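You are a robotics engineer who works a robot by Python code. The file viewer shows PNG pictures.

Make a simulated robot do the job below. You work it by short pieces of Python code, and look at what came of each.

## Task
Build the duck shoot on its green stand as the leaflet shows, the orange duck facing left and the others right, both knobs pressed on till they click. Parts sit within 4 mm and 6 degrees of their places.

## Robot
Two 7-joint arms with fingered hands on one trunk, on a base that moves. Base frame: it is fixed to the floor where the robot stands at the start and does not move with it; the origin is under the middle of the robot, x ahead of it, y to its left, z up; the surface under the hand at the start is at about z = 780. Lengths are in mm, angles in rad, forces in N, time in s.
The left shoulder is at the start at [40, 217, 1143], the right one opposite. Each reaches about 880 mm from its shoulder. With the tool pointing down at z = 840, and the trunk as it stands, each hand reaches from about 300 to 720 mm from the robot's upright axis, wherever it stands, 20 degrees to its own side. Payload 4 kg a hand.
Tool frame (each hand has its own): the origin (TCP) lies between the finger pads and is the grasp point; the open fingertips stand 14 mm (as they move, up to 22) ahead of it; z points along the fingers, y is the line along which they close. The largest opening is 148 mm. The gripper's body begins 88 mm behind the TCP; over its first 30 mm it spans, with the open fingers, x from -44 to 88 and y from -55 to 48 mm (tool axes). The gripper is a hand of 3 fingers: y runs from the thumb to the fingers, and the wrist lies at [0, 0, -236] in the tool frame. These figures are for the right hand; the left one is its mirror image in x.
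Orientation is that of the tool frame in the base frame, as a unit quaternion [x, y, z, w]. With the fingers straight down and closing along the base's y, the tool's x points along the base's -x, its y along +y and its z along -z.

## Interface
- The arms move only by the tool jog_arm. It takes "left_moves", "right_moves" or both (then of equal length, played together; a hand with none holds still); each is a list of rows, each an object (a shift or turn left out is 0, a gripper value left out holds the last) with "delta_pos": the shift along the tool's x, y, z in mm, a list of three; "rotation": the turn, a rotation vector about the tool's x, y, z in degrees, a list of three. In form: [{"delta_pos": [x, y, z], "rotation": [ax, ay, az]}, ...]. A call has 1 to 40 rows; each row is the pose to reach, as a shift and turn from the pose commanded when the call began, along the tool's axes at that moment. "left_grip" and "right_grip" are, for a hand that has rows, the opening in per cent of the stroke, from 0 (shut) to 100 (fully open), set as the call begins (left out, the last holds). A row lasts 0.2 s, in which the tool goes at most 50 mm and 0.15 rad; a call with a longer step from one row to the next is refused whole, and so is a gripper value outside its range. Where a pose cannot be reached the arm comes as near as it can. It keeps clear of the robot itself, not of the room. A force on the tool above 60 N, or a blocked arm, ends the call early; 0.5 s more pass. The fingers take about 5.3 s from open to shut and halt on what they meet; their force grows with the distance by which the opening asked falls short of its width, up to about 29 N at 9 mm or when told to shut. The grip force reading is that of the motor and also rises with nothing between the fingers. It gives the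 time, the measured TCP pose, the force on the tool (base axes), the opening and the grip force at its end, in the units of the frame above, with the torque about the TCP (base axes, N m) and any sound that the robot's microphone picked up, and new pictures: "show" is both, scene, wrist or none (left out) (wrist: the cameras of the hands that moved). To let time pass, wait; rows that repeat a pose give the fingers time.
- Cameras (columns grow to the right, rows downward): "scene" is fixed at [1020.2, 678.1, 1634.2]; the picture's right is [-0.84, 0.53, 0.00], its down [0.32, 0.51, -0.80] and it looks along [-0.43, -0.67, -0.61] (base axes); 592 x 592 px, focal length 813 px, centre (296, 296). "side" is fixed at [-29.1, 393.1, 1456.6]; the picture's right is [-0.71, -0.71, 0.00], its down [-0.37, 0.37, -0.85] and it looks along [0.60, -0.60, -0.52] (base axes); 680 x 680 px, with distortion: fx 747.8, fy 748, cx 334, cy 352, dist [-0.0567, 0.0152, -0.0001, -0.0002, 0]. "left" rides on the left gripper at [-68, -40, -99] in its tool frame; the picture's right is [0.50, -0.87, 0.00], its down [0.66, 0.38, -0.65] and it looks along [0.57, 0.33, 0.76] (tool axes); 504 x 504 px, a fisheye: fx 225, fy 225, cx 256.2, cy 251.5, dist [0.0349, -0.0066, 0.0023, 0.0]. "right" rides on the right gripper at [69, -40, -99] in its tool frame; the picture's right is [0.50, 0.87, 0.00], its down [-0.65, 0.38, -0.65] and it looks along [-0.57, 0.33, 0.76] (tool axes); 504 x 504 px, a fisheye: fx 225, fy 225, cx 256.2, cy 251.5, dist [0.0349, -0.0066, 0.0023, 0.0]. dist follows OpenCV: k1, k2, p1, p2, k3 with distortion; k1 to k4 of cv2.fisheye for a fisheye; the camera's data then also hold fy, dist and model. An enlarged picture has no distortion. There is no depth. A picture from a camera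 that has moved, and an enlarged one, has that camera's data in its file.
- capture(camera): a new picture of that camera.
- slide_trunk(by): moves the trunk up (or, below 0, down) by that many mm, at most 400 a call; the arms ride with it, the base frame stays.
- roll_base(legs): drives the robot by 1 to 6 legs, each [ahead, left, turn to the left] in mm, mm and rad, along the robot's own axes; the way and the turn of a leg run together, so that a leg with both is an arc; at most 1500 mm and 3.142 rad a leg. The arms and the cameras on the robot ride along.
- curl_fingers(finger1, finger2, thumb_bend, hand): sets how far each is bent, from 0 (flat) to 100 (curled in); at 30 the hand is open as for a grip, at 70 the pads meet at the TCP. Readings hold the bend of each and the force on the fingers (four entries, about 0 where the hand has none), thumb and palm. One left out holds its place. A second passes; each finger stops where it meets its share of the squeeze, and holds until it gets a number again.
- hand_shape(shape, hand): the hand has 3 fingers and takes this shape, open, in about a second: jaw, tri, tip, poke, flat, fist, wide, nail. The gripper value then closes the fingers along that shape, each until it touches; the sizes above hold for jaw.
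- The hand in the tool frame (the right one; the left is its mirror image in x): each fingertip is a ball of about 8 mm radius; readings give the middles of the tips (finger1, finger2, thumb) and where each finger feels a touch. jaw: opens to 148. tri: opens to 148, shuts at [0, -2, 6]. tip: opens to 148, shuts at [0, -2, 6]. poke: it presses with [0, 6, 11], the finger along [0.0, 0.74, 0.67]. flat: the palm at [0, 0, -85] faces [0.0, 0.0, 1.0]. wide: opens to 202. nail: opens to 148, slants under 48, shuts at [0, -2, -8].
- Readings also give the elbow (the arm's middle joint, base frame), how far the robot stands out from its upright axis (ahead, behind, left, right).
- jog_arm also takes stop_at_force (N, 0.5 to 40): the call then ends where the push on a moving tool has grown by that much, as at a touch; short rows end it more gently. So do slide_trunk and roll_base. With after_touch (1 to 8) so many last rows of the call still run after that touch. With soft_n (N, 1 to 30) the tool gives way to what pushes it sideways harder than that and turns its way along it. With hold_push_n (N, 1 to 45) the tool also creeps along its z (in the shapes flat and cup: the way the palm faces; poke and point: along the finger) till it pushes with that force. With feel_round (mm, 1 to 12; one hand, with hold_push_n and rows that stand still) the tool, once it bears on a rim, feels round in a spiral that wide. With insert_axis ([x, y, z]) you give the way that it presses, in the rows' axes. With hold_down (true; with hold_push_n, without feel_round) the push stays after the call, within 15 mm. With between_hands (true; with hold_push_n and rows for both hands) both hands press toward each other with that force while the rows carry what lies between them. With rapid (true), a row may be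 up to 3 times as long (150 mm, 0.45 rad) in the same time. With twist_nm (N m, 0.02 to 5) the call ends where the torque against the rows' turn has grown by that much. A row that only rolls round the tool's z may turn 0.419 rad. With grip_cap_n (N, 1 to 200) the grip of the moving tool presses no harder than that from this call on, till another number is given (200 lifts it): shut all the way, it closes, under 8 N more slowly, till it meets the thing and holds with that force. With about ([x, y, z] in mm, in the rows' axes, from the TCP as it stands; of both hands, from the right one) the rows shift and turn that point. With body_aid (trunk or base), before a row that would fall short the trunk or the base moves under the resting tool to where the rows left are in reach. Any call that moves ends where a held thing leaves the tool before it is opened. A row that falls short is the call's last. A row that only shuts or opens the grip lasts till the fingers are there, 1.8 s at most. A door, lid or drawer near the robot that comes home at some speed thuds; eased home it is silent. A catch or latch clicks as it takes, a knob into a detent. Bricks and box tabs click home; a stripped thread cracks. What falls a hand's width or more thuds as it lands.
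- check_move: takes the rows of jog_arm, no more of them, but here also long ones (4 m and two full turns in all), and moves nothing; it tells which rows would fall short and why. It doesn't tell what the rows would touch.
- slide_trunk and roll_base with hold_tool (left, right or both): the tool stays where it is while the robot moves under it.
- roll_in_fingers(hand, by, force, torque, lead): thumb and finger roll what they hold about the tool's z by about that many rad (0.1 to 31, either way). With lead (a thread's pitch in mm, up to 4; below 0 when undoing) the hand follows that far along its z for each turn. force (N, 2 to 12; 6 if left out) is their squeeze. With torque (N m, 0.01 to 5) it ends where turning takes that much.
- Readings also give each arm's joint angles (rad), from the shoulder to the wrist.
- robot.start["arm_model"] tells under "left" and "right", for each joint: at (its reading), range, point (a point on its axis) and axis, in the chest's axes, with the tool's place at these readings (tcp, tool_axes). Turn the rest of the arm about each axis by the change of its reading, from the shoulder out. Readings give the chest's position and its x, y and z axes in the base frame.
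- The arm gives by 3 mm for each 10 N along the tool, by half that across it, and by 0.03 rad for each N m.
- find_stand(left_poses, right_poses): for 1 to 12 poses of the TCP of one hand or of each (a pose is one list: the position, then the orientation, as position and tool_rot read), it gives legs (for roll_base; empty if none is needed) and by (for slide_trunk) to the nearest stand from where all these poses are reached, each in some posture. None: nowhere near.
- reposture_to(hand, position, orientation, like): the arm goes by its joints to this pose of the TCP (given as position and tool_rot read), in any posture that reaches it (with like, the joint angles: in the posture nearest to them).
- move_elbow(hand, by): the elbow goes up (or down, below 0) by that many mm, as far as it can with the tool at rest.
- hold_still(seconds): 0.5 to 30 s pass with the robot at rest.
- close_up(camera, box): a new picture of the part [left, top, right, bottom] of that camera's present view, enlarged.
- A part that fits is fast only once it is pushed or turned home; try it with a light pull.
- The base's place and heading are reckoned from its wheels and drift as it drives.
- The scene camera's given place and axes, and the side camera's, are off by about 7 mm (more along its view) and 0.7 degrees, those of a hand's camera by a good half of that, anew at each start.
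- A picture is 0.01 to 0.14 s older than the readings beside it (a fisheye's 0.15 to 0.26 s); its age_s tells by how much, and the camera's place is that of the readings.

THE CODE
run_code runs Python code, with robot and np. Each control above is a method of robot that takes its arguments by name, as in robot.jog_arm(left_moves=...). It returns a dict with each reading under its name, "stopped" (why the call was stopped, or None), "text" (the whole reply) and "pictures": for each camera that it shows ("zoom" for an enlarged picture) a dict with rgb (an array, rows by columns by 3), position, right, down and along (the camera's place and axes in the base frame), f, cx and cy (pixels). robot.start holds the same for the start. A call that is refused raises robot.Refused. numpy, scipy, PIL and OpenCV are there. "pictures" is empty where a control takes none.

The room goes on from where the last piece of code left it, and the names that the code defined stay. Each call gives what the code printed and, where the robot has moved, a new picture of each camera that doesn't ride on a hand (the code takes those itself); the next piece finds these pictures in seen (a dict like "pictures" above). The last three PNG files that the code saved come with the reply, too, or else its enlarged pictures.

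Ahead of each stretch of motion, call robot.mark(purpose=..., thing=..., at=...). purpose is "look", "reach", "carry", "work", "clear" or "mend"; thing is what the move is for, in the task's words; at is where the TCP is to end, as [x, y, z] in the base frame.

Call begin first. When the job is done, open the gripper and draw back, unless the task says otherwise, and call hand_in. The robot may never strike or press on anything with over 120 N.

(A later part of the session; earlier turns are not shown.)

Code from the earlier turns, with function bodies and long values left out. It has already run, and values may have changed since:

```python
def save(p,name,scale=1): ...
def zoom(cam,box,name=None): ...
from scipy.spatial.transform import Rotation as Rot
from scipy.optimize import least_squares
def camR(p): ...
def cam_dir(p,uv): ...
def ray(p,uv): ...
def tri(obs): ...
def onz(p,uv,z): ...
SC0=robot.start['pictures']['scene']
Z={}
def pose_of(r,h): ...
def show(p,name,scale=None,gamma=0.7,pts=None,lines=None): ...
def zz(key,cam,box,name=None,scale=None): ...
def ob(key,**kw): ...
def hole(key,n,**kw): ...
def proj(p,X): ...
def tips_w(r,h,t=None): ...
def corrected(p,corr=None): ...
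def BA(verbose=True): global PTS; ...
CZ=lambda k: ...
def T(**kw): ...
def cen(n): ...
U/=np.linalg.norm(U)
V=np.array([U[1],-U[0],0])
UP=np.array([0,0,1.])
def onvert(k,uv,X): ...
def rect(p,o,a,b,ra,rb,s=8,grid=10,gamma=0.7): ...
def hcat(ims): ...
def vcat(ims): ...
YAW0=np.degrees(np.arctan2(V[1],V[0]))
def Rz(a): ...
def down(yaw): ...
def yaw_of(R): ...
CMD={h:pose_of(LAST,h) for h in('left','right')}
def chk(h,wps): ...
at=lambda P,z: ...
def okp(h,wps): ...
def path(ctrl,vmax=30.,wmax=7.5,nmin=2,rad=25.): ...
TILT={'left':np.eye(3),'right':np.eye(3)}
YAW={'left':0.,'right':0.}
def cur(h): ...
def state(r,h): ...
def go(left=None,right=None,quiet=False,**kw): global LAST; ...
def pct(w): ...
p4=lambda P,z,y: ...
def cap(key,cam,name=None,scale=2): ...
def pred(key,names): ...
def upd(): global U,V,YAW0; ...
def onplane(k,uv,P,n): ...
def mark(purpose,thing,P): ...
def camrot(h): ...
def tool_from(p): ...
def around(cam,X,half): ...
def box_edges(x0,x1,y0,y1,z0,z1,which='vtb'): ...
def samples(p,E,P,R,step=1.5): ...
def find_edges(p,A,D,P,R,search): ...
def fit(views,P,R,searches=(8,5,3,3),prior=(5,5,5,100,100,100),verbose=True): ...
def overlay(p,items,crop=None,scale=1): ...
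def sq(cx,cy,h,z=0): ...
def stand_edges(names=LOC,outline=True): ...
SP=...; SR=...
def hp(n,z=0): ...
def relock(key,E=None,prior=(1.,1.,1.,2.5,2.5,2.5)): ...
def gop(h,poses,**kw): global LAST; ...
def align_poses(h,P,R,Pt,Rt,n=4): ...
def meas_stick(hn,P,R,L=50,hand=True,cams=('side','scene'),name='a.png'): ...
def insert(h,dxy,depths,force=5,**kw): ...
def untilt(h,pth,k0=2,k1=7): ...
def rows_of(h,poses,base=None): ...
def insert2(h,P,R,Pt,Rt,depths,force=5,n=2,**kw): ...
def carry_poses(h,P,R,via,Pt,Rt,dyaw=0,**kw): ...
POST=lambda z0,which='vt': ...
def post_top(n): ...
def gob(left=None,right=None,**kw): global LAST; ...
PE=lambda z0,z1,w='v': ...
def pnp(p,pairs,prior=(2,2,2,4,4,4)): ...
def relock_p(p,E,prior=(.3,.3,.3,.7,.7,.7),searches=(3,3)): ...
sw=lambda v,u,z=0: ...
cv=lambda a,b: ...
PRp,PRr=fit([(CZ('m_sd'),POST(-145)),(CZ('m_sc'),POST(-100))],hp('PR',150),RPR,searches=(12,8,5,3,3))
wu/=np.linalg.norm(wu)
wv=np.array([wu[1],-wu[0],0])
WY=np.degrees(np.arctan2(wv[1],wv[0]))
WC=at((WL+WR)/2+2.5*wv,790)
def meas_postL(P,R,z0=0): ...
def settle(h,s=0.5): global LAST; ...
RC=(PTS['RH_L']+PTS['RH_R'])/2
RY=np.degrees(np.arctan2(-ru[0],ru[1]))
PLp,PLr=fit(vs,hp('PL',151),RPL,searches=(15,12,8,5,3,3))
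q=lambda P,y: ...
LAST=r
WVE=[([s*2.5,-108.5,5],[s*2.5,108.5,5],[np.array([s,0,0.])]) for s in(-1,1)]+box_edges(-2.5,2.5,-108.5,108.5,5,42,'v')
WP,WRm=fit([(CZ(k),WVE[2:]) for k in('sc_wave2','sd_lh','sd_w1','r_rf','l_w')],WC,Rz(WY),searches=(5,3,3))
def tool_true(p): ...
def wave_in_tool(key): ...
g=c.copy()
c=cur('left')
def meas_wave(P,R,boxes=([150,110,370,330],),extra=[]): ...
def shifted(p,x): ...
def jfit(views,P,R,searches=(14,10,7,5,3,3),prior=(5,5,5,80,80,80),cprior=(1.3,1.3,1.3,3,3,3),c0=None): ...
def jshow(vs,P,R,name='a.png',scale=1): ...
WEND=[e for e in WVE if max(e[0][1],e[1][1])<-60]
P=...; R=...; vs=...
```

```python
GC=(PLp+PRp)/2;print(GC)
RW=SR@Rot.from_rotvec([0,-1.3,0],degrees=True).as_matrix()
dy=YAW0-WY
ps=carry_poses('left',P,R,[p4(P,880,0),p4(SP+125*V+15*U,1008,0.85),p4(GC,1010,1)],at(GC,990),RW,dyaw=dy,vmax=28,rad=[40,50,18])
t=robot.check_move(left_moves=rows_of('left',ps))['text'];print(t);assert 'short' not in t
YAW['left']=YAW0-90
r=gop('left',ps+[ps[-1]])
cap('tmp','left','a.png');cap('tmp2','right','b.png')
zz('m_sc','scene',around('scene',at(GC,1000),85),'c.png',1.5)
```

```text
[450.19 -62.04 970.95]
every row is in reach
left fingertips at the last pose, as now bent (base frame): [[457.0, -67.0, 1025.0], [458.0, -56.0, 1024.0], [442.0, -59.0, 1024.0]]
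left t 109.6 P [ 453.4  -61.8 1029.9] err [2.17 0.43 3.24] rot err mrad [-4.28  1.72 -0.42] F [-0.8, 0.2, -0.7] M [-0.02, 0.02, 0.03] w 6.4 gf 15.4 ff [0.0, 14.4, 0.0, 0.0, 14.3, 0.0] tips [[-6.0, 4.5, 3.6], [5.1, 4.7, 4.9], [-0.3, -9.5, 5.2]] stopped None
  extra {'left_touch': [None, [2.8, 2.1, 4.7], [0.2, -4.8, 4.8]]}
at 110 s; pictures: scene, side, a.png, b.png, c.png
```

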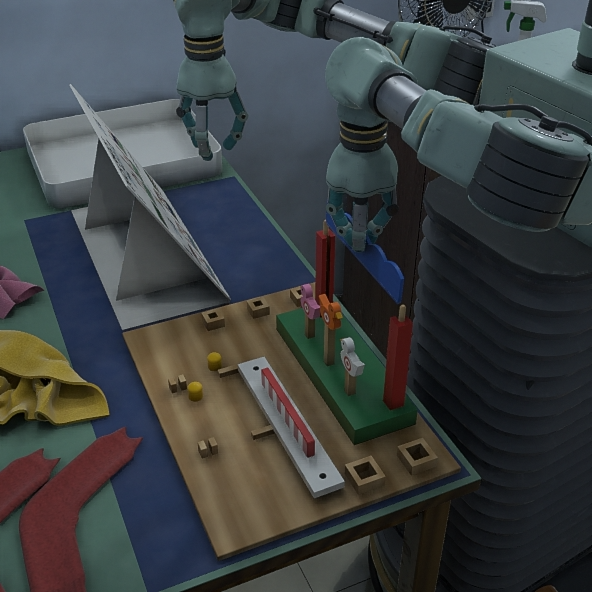

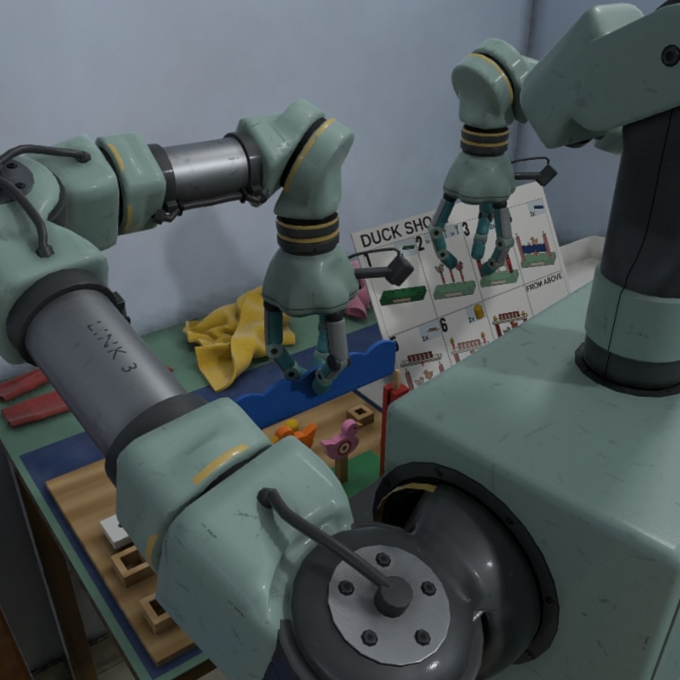

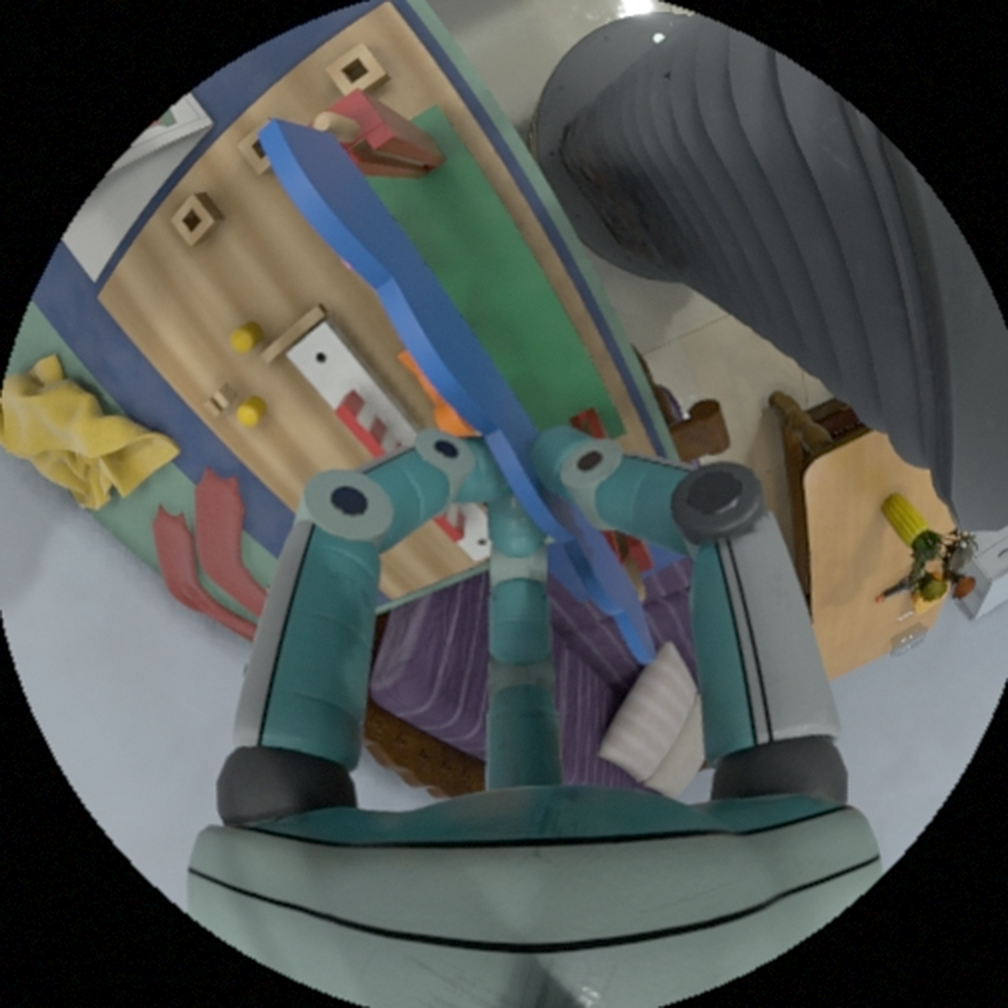

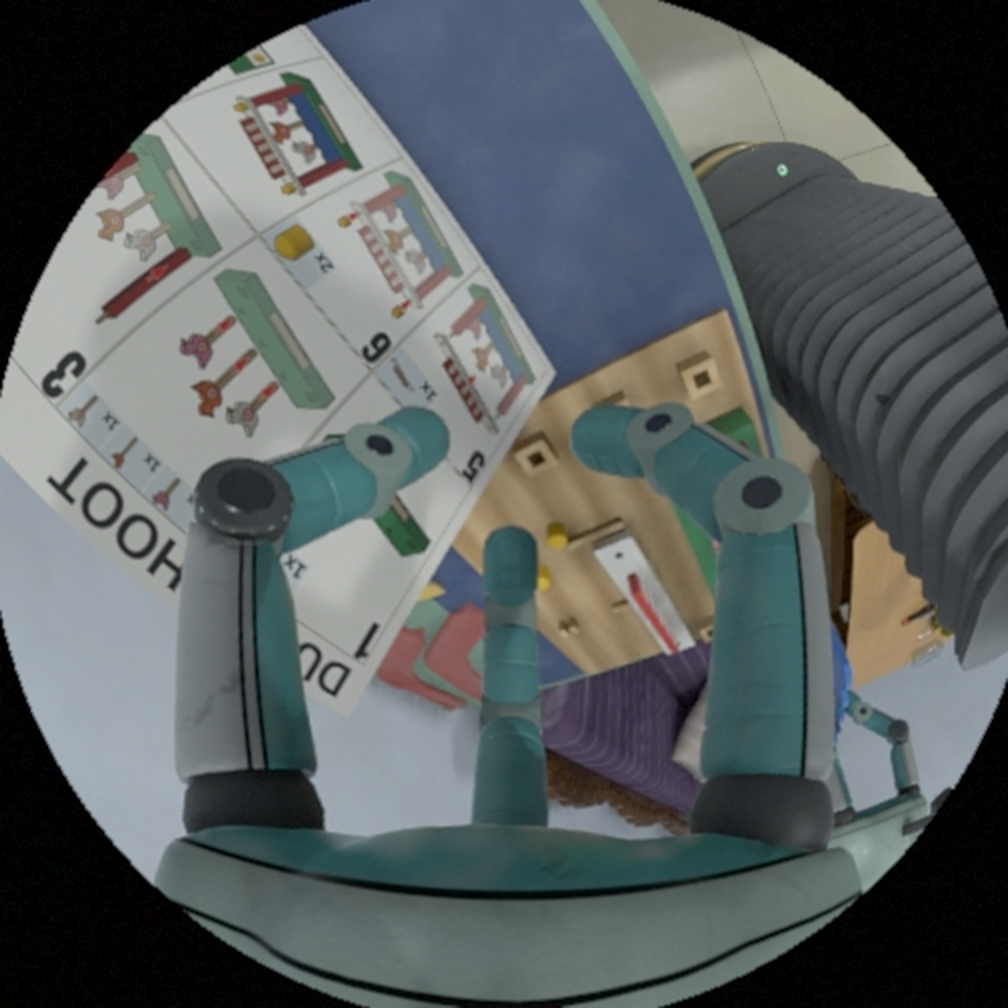

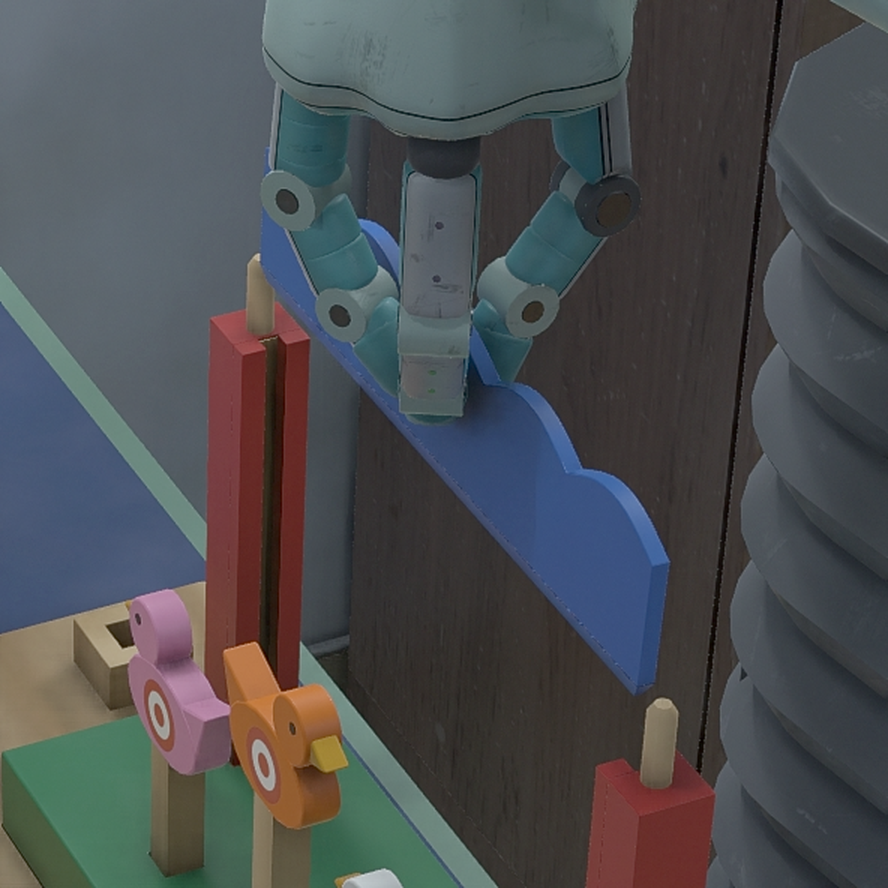

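```python
def meas_wave2(P,R,lbox=([125,30,225,130],[260,235,350,335])):
    zz('m_sc','scene',around('scene',P+[0,0,10],80));zz('m_sd','side',around('side',P+[0,0,15]-25*U,95))
    zz('m_l0','left',lbox[0]);zz('m_l1','left',lbox[1])
    P,R,vs=jfit([(CZ('m_sc'),WVE,[]),(CZ('m_sd'),WVE,[])],P,R)
    rep=lambda P,R:print('ends',SR.T@(P+R@[0,108.5,0]-PLp)+[0,6.5,0],SR.T@(P+R@[0,-108.5,0]-PRp)-[0,6.5,0],'rot',Rot.from_matrix(SR.T@R).as_rotvec(degrees=True))
    rep(P,R)
    jshow([(p,E,[(POST(-40),PLp,PLr),(POST(-40),PRp,PRr)]) for p,E,F in vs],P,R,'a.png',1.2)
    P2,R2,vs=jfit([(CZ('m_sc'),WVE,[]),(CZ('m_sd'),WVE,[]),(CZ('m_l0'),WVE,[(POST(-140),PRp,PRr)]),(CZ('m_l1'),WVE,[])],P,R)
    rep(P2,R2);jshow(vs[2:],P2,R2,'b.png',1.2)
    return P2,R2
P,R=meas_wave2(at(GC,990),RW)
Pt,Rt=tool_from(Z['m_l0']);zz('tmp','scene',around('scene',at(GC,1000),85))
for az_,pts in((30+YAW0-90,[(287,201),(340,315)]),(270+YAW0-90,[(611,207),(533,312)])):
    e=np.array([np.cos(np.radians(az_)),np.sin(np.radians(az_)),0]); n=np.cross(UP,e)
    if n@(SC0['position']-Pt)<0:n=-n
    for uv in pts:
        X=onplane('tmp',np.array(uv)/1.5,Pt+10*n,n)-10*n; print(az_,'joint in wave frame',SR.T@(X-P))
```

```text
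jfit n [300, 184] med 0.38 cam []
ends [-0.19 -3.35 17.82] [ 0.05 -3.1  19.16] rot [-0.35 -2.08  0.11]
jfit n [313, 186, 76, 103, 177] med 0.48 cam [-1.05 -5.18 -1.48 -2.16 -9.8   4.5 ]
ends [-0.22 -3.   18.05] [ 0.88 -2.76 18.41] rot [-0.08 -2.07  0.33]
-68.19892637629768 joint in wave frame [ 25.22 -34.21  77.95]
-68.19892637629768 joint in wave frame [ 16.39 -18.94  49.55]
171.80107362370234 joint in wave frame [-37.42   4.47  82.74]
171.80107362370234 joint in wave frame [-16.46   4.48  56.25]
at 110 s; pictures: a.png, b.png
```

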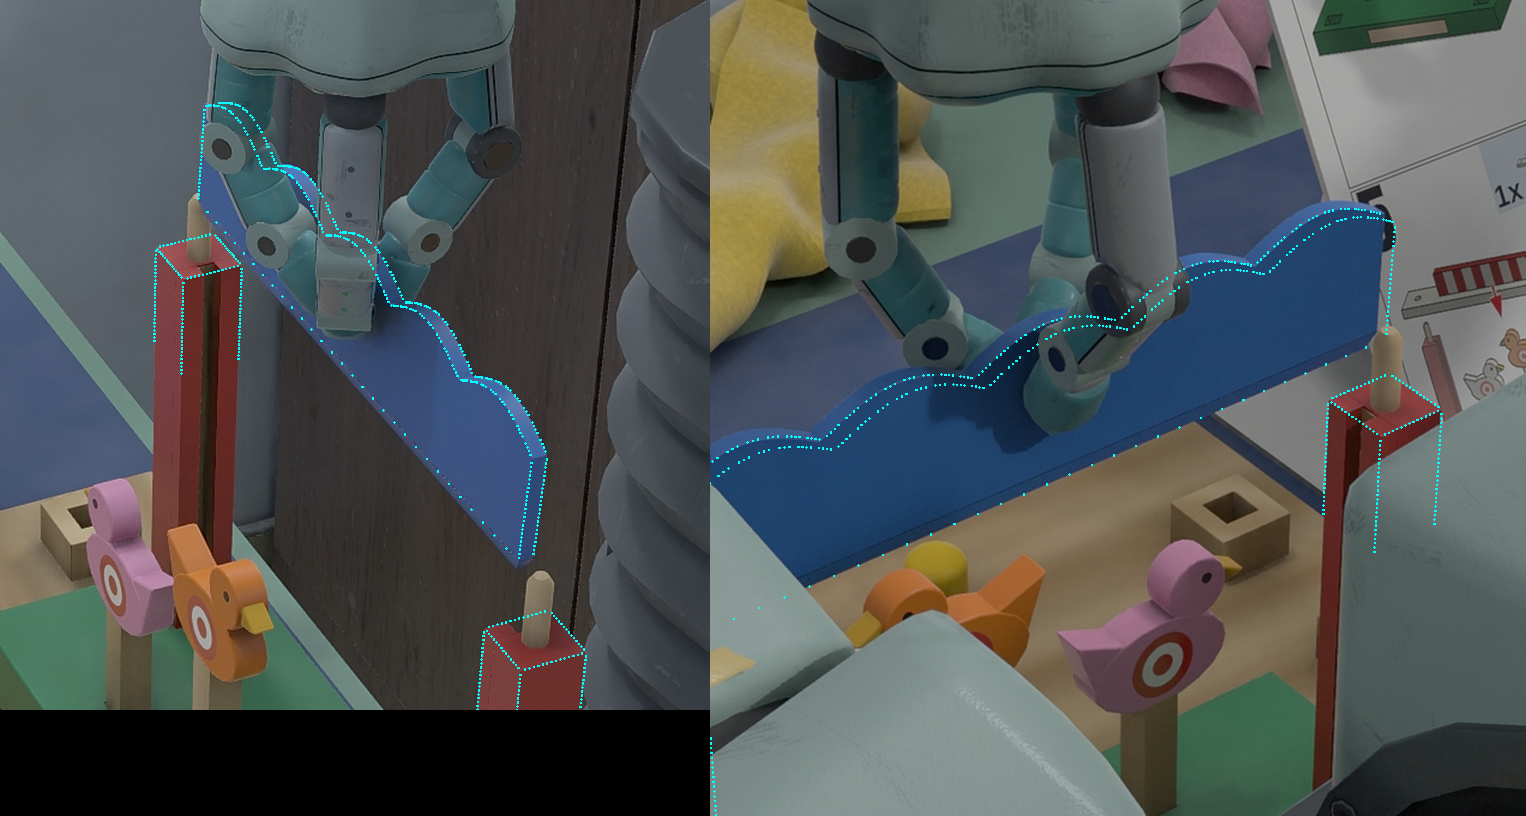

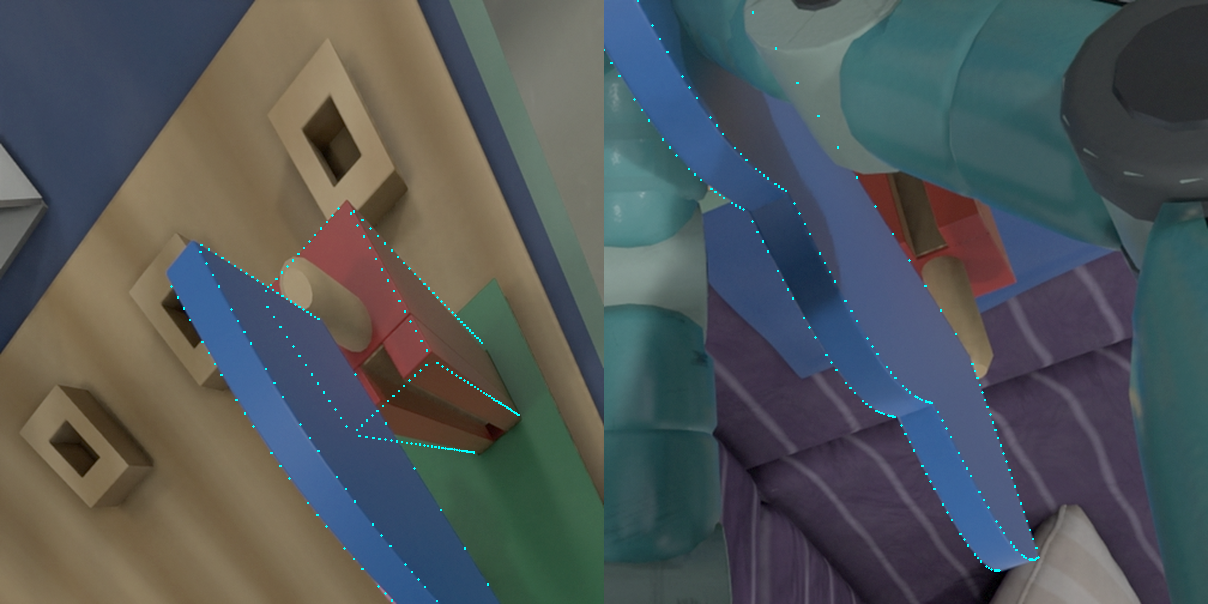

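```python
def ptfit(items,P,R):
    f=lambda x:np.r_[np.concatenate([proj(CZ(k),P+x[:3]+Rot.from_rotvec(x[3:]/1000).as_matrix()@R@np.array(a,float))[0]-uv for k,a,uv in items]),x/[10,10,10,100,100,100]]
    s=least_squares(f,np.zeros(6));print('pt res',s.fun[:-6]);return P+s.x[:3],Rot.from_rotvec(s.x[3:]/1000).as_matrix()@R
P,R=ptfit([('m_sd',(-2.5,-108.5,42),(560.8,181.7)),('m_sd',(-2.5,-108.5,5),(555,277.5)),('m_sd',(-2.5,-65.1,42),(454,225)),('m_sc',(2.5,108.5,42),(442.5,383)),('m_sc',(-2.5,108.5,42),(456,379)),('m_sc',(2.5,108.5,5),(432,468)),('m_sc',(2.5,-108.5,5),(166,168))],at(GC,990),RW)
rep=lambda P,R:print('ends',SR.T@(P+R@[0,108.5,0]-PLp)+[0,6.5,0],SR.T@(P+R@[0,-108.5,0]-PRp)-[0,6.5,0],'rot',Rot.from_matrix(SR.T@R).as_rotvec(degrees=True))
rep(P,R)
P,R,vs=jfit([(CZ('m_sc'),WVE,[]),(CZ('m_sd'),WVE[2:],[])],P,R,searches=(4,3,3));rep(P,R)
jshow([(p,WVE,[(POST(-40),PLp,PLr),(POST(-40),PRp,PRr)]) for p,E,F in vs],P,R,'a.png',1.2)
pl=pnp(CZ('m_l0'),[(PRp+SR@[-11,-11,0],np.array([347,201])/1.2),(PRp+SR@[-11,11,0],np.array([429,346])/1.2),(P+R@[-2.5,-108.5,42],np.array([193,240])/1.2),(sw(-26,-140),np.array([497,279])/1.2),(PRp+[0,0,24],np.array([297,287])/1.2)],prior=(2,2,2,4,4,4))
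c0=np.r_[pl['position']-CZ('m_l0')['position'],Rot.from_matrix(camR(pl)@camR(CZ('m_l0')).T).as_rotvec()*1000]
P2,R2,vs=jfit([(CZ('m_sc'),WVE,[]),(CZ('m_sd'),WVE[2:],[]),(CZ('m_l0'),WVE,[(POST(-140),PRp,PRr)]),(CZ('m_l1'),WVE,[(POST(-20),PLp,PLr)])],P,R,c0={'left':c0},searches=(5,4,3,3))
rep(P2,R2);jshow(vs[2:],P2,R2,'b.png',1.2)
```

```text
pt res [ 1.03 -0.73 -0.44  1.01 -0.16 -0.94  0.53 -0.54 -0.3   0.38  0.03  0.71 -0.04  0.44]
ends [ 1.62 -0.46 20.29] [ 1.18 -0.22 21.15] rot [-0.22 -1.7  -0.08]
jfit n [329, 264] med 0.25 cam []
ends [ 1.07 -0.85 20.14] [ 1.1  -0.6  21.82] rot [-0.44 -1.29  0.05]
pnp [  0.62  -0.39   3.88 -15.87  -1.74  -2.05] [-1.53 -2.96  0.8   3.43  1.82  0.58  0.21  0.15 -2.04 -0.88]
jfit n [325, 265, 76, 110, 178, 41] med 0.26 cam [ 1.16 -2.38  2.17 -7.46  0.34 -1.07]
ends [ 1.19 -0.86 20.13] [ 1.09 -0.62 21.86] rot [-0.45 -1.38  0.01]
at 110 s; pictures: a.png, b.png
```

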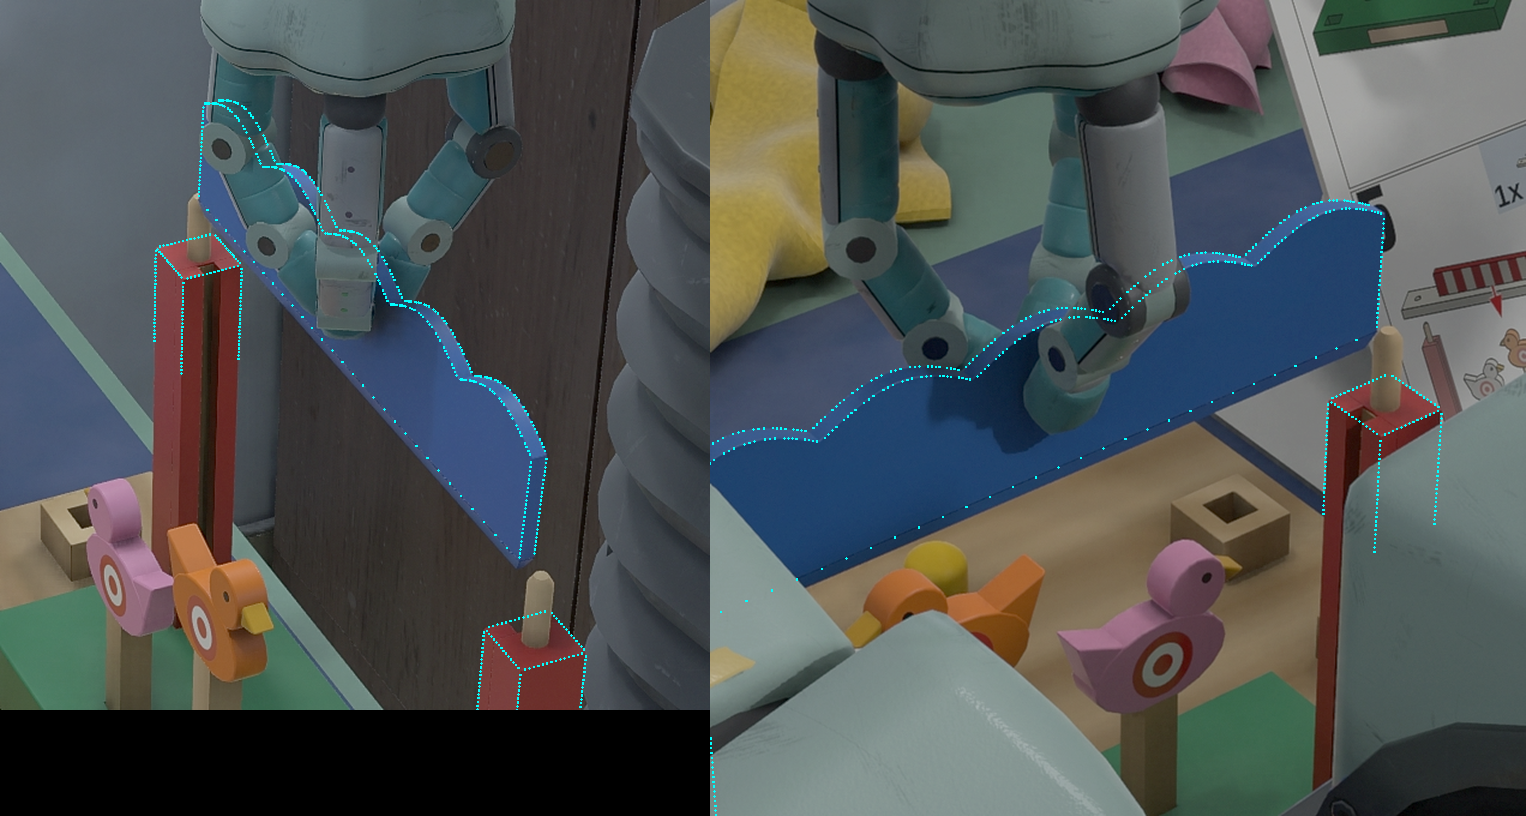

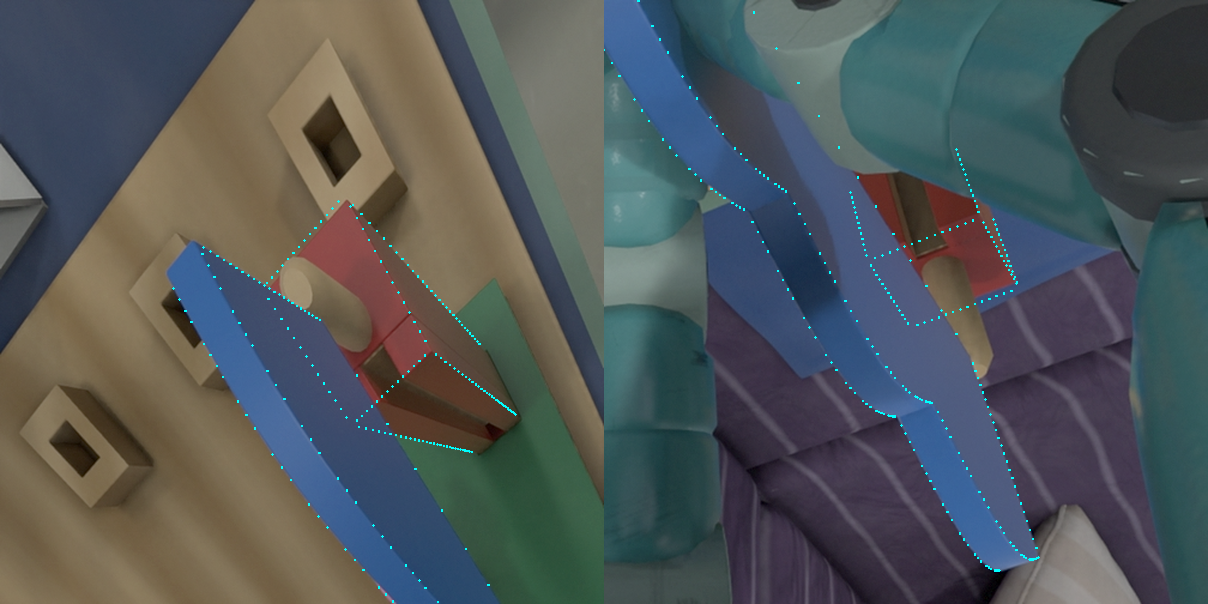

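```python
ps=align_poses('left',P2,R2,GC+[0,0,3],RW,5)
r=gop('left',ps+[ps[-1]])
def meas_wave3(P,R,side=True):
    zz('m_sc','scene',around('scene',P+[0,0,10],80));zz('m_sd','side',around('side',P+[0,0,15]-25*U,95))
    best=None
    for d in([0,0,0],[0,2,0],[0,-2,0],[2,0,0],[-2,0,0],[0,0,2],[0,0,-2]):
        vs=[(CZ('m_sc'),WVE),(CZ('m_sd'),WVE[2:])]
        P_,R_=fit(vs,P+SR@d,R,searches=(6,5,3,3),prior=(3,3,3,20,20,20),verbose=False);sc=0
        for p,E in vs:
            A,D=samples(p,E,P_,R_);u,n,ok=find_edges(p,A,D,P_,R_,3);sc+=(ok&(np.abs(((proj(p,P_+A@R_.T)-u)*n).sum(1))<0.8)).sum()
        if best is None or sc>best[0]:best=(sc,P_,R_)
    sc,P,R=best;print('score',sc);rep(P,R)
    jshow([(p,WVE,[(POST(-40),PLp,PLr),(POST(-40),PRp,PRr)]) for p,E in vs],P,R,'a.png',1.2);return P,R
P,R=meas_wave3(GC+[0,0,3],RW)
```

```text
left t 110.9 P [ 452.   -59.7 1011.7] err [1.79 1.91 3.03] rot err mrad [-5.46 -3.19  0.94] F [0.6, 0.4, -0.2] M [-0.01, -0.01, 0.01] w 6.4 gf 15.1 ff [0.0, 14.4, 0.0, 0.0, 14.4, 0.0] tips [[-6.0, 4.5, 3.6], [5.1, 4.7, 4.9], [-0.3, -9.5, 5.2]] stopped None
  extra {'left_touch': [None, [1.7, 1.6, 5.3], [-0.2, -4.4, 5.1]]}
score 494
ends [-0.84  1.63  3.01] [-0.85  1.88  2.83] rot [ 0.05 -1.29  0.03]
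at 111 s; pictures: scene, side, a.png
```

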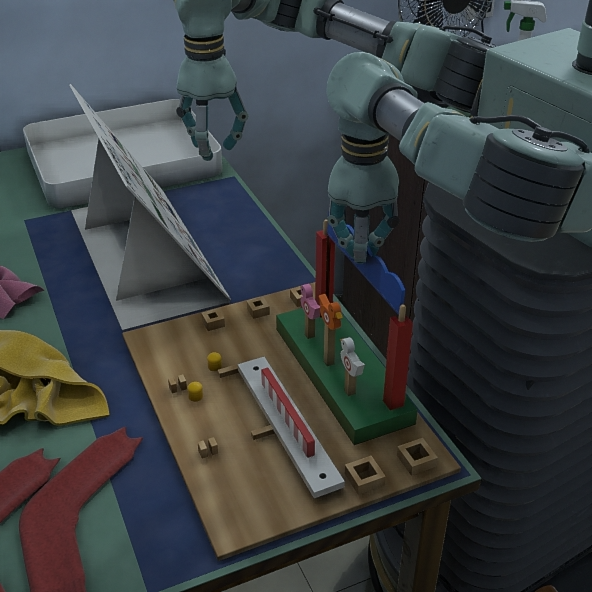

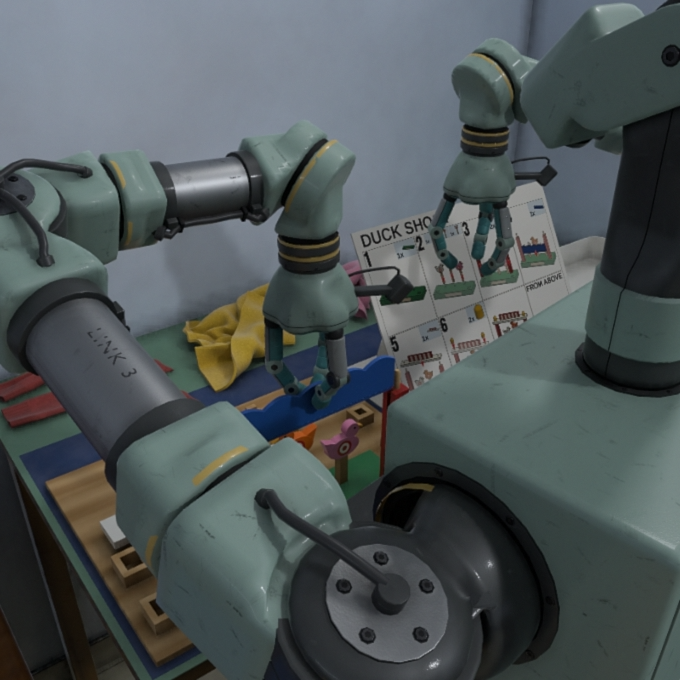

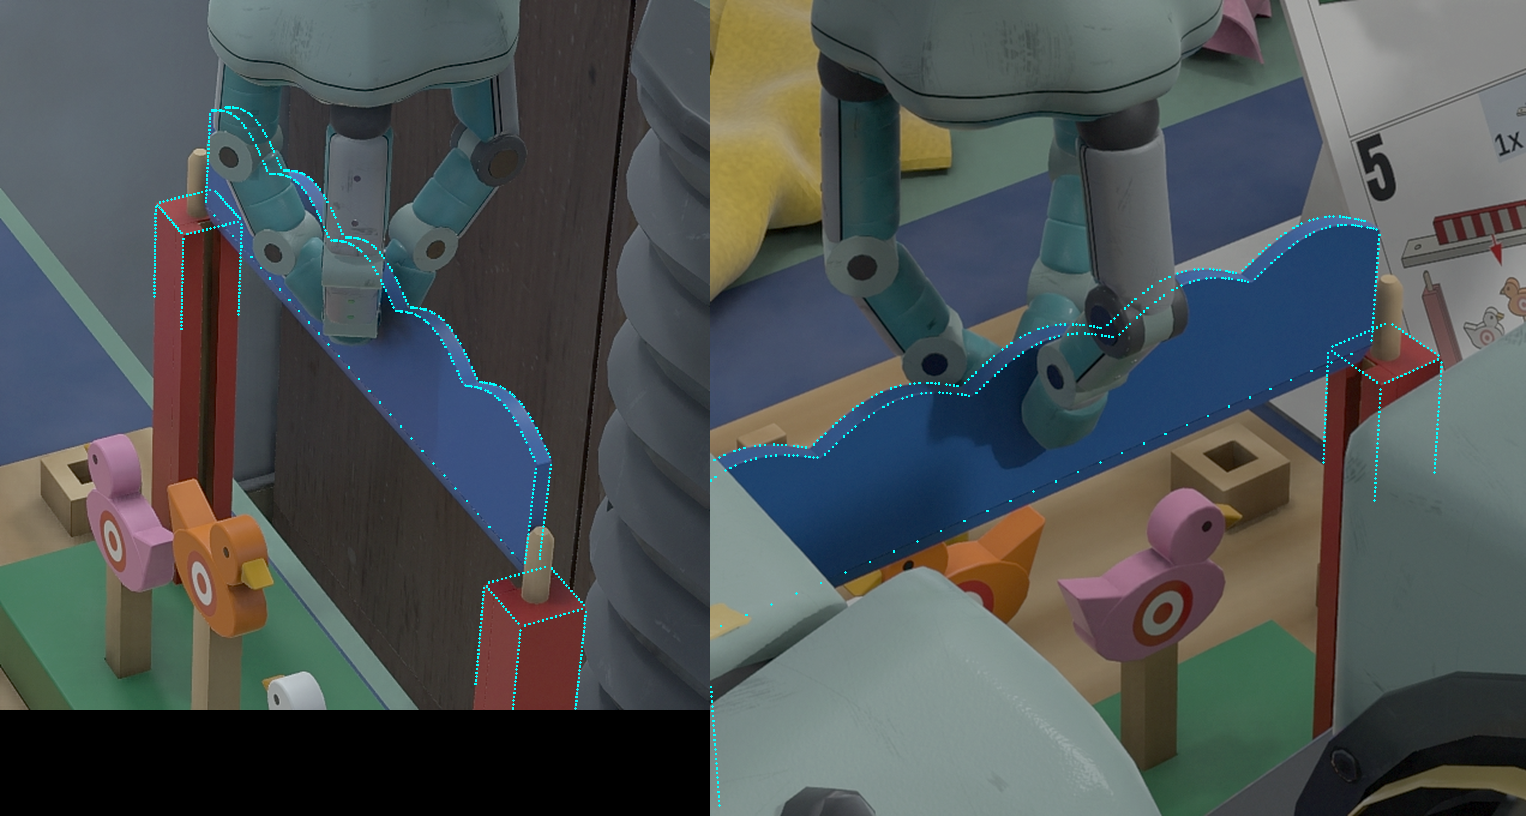

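```python
r=insert2('left',P,R,GC+[0,0,2]+0.3*V+0.2*U,RW,[1.5,3,5,8,12,17,22,27,32,37,42,47],force=3,n=2)
dz=LAST['left_position'][2]-1011.7
P,R=meas_wave3(GC+[0,0,3+dz],RW)
```

```text
left t 114.1 P [451.1 -61.3 964.2] err [-0.02  1.98  3.45] rot err mrad [-4.51 -3.21  1.56] F [0.2, -0.1, 0.6] M [0.03, -0.01, 0.01] w 6.4 gf 14.4 ff [0.0, 14.4, 0.0, 0.1, 14.3, 0.0] tips [[-6.0, 4.5, 3.6], [5.1, 4.7, 4.9], [-0.3, -9.5, 5.2]] stopped None
  extra {'left_touch': [None, [2.3, 2.5, 4.5], [-0.1, -4.5, 4.5]]}
went down 47.5
score 394
ends [  2.64  -0.31 -42.93] [  1.76  -0.07 -43.41] rot [ 0.12 -4.44 -0.2 ]
at 114 s; pictures: scene, side, a.png
```

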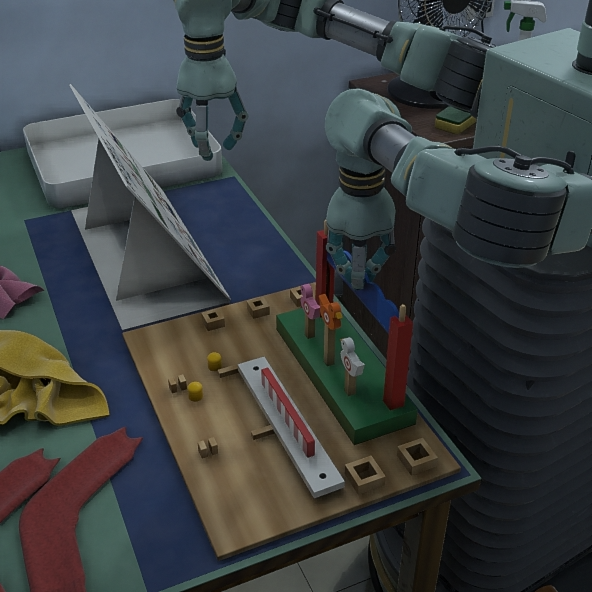

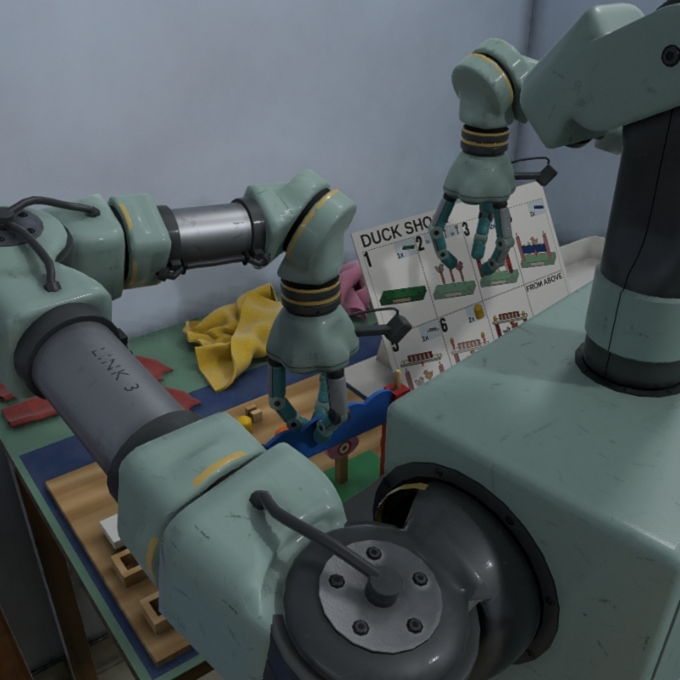

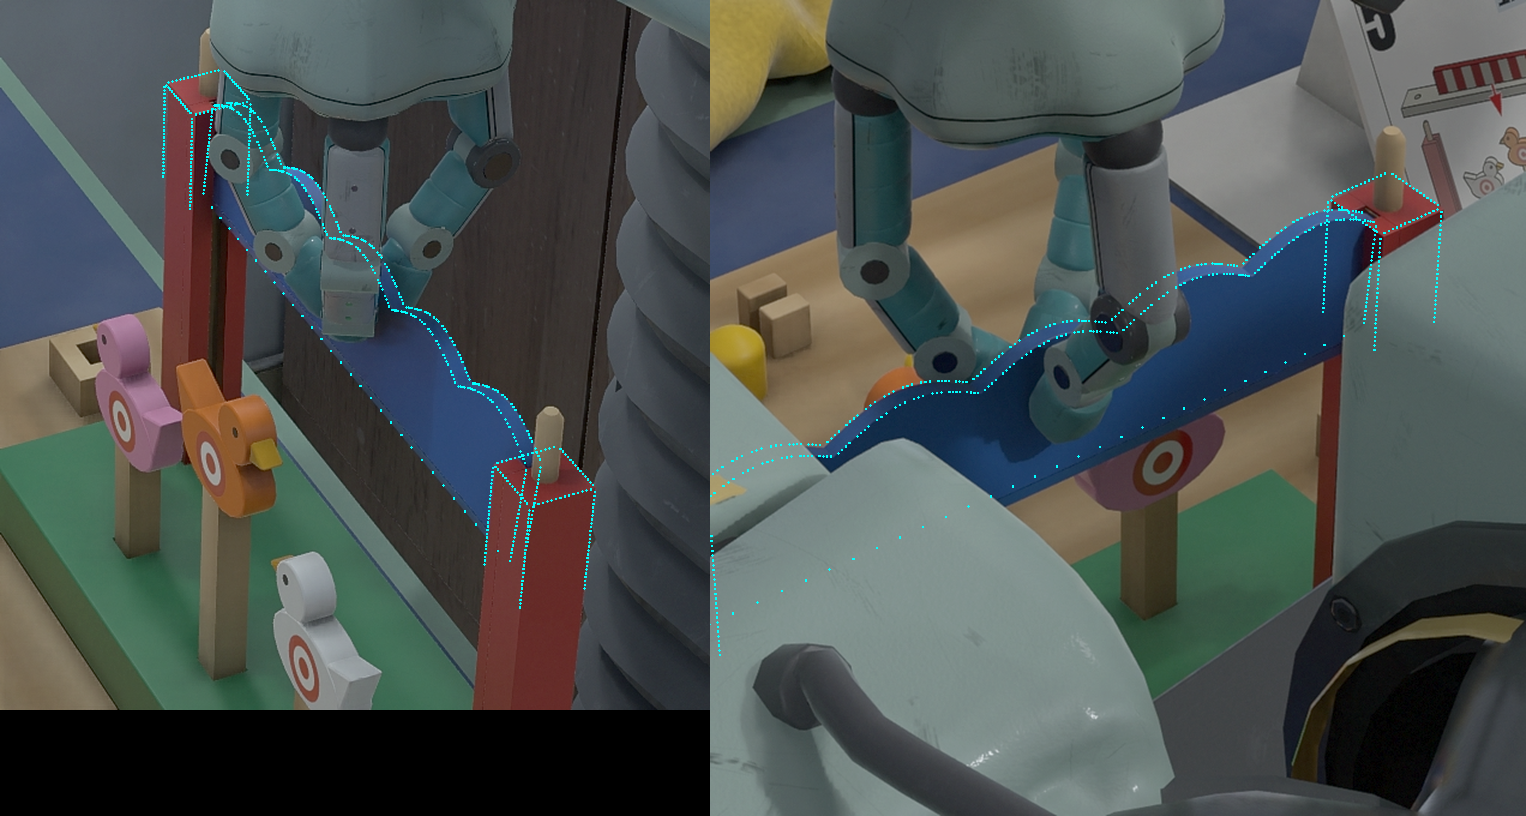

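```python
P0_,R0_=CMD['left'];G=P0_+R0_@[0,-2.4,5];z0=LAST['left_position'][2]
ds=list(np.arange(5,96,5))+[99,102,104,106,108,110,111]
ps=[]
for d in ds:
    dR=Rot.from_rotvec(-3.3*min(1,d/70)*U,degrees=True).as_matrix();ps.append((G-[0,0,d]+dR@(P0_-G),dR@R0_))
r=gop('left',ps,stop_at_force=4)
dz=z0-r['left_position'][2];print('down',dz)
if r['stopped']:
    dR=Rot.from_rotvec(-3.3*min(1,dz/70)*U,degrees=True).as_matrix();CMD['left']=(G-[0,0,dz]+dR@(P0_-G),dR@R0_);TILT['left']=CMD['left'][1]@down(YAW['left']).T
zz('m_sc','scene',around('scene',at(SP,880),85),'a.png',1.5);cap('tmp','left','b.png')
```

```text
left t 119.8 P [452.5 -61.9 857.8] err [1.66 1.34 7.91] rot err mrad [-1.28  4.51  5.68] F [-0.5, 1.7, 1.5] M [0.01, -0.03, -0.01] w 6.2 gf 15.1 ff [0.1, 15.0, 0.1, 0.1, 14.9, 0.0] tips [[-6.0, 4.5, 3.6], [5.1, 4.7, 4.9], [-0.3, -9.5, 5.2]] stopped stopped in row 26 (left hand): the force on the tool changed by as much as was asked; the commanded pose now lies on the row's line, as far along as the tool got
  extra {'left_touch': [None, [2.5, 2.0, 4.1], [-0.1, -4.8, 5.1]], 'stopped in row 26 (left hand)': "the force on the tool changed by as much as was asked; the commanded pose now lies on the row's line, as far along as the tool got"}
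down 106.40000000000009
at 120 s; pictures: scene, side, a.png, b.png
```

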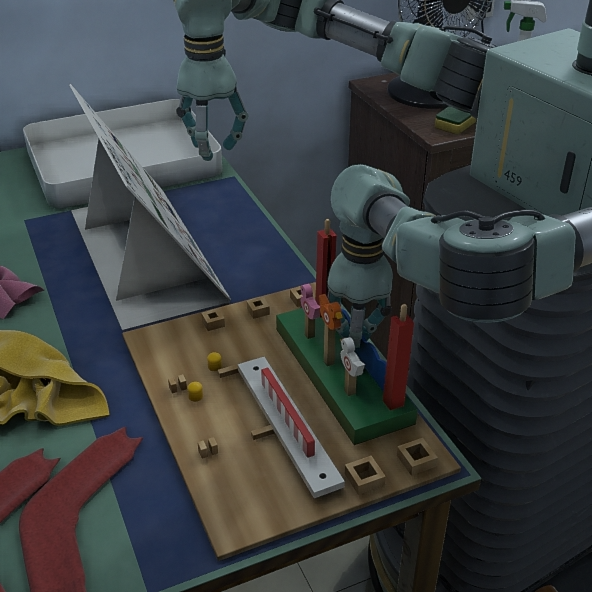

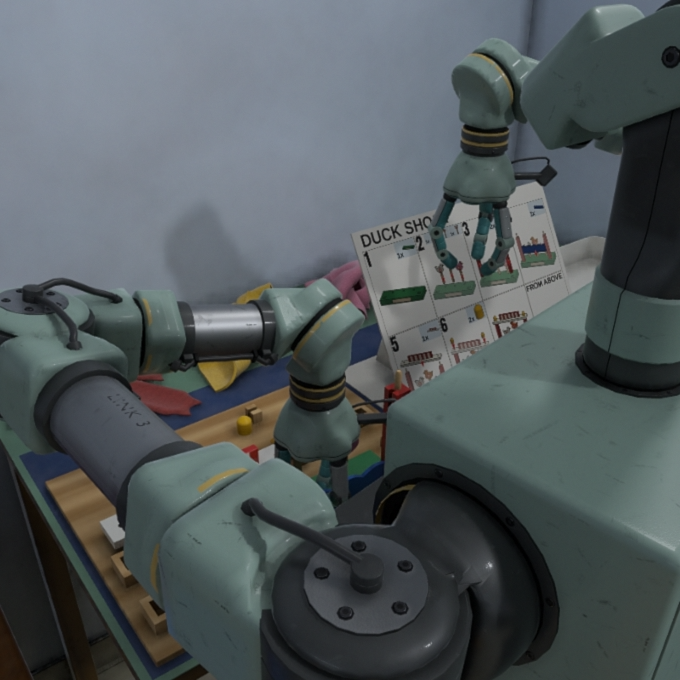

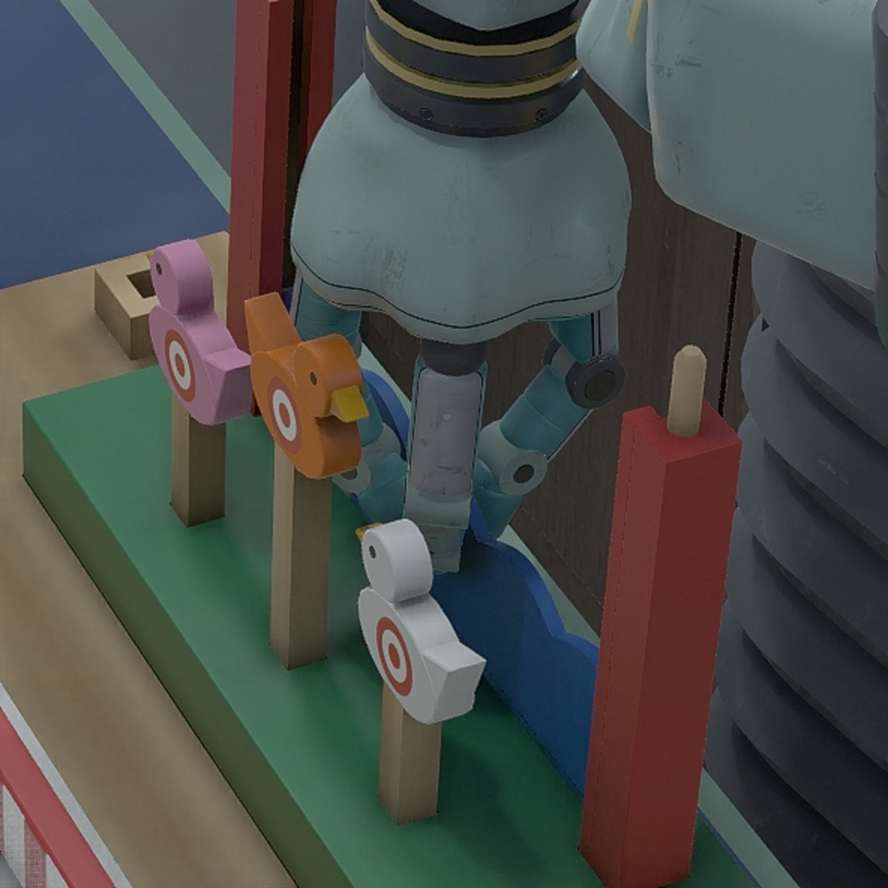

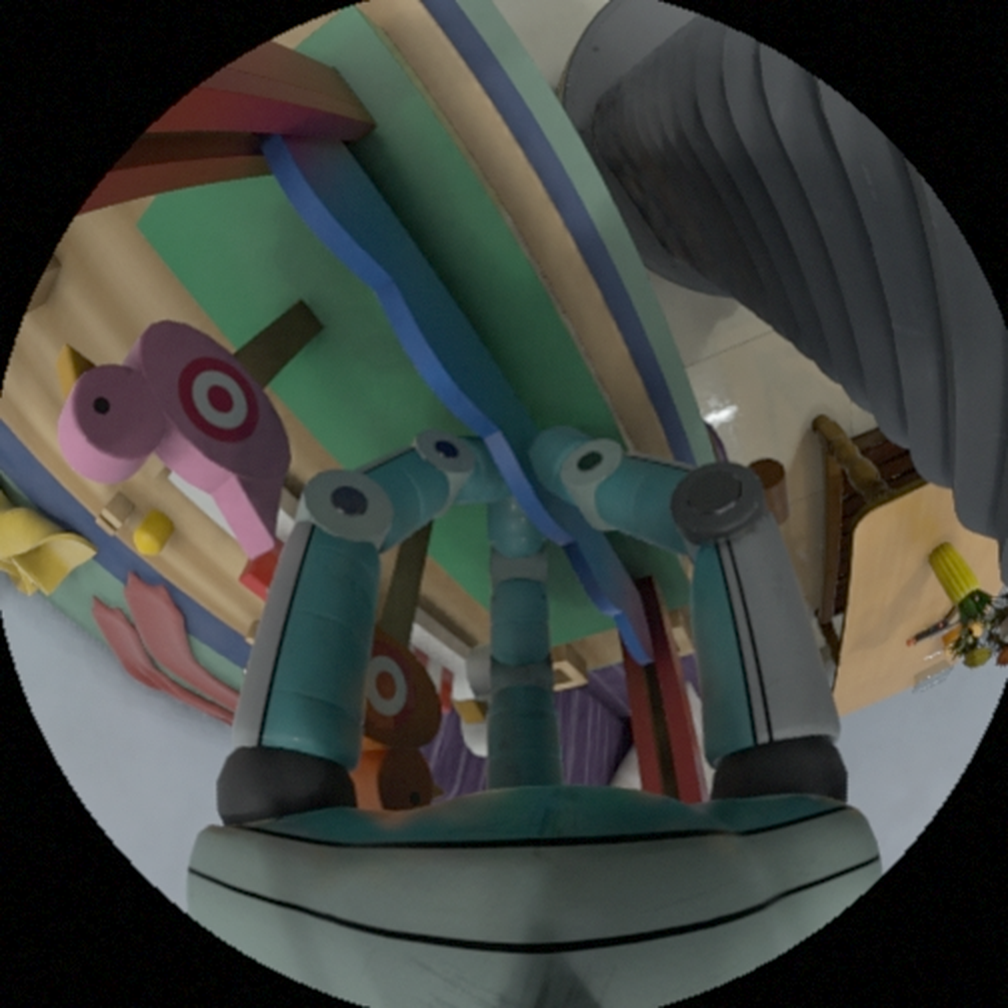

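```python
RR_=Rz(RY);rv_,ru_=RR_[:,0],RR_[:,1]
vcat([rect(CZ('sd_roof'),RC-6*rv_,-ru_,UP,(-140,140),(-20,35),5),rect(CZ('sd_roof'),RC-22*rv_,-ru_,UP,(-140,140),(-25,10),5),rect(CZ('sc_roof'),RC+6*rv_,-ru_,UP,(-140,140),(-20,35),5),rect(CZ('sc_roof'),RC,-ru_,rv_,(-140,140),(-30,30),5)]).save('a.png')
print(okp('left',[(at(SP,1000),YAW0-90),(at(RC,960),RY-90),(at(RC,830),RY-90),(at(RC,920),RY-90),(at(SP+90*V+20*U,1045),RY-90),(at(SP,1050),YAW0-90),(at(SP,1000),YAW0-90)]))
```

```text
every row is in reach
at 120 s; pictures: scene, side, a.png
```

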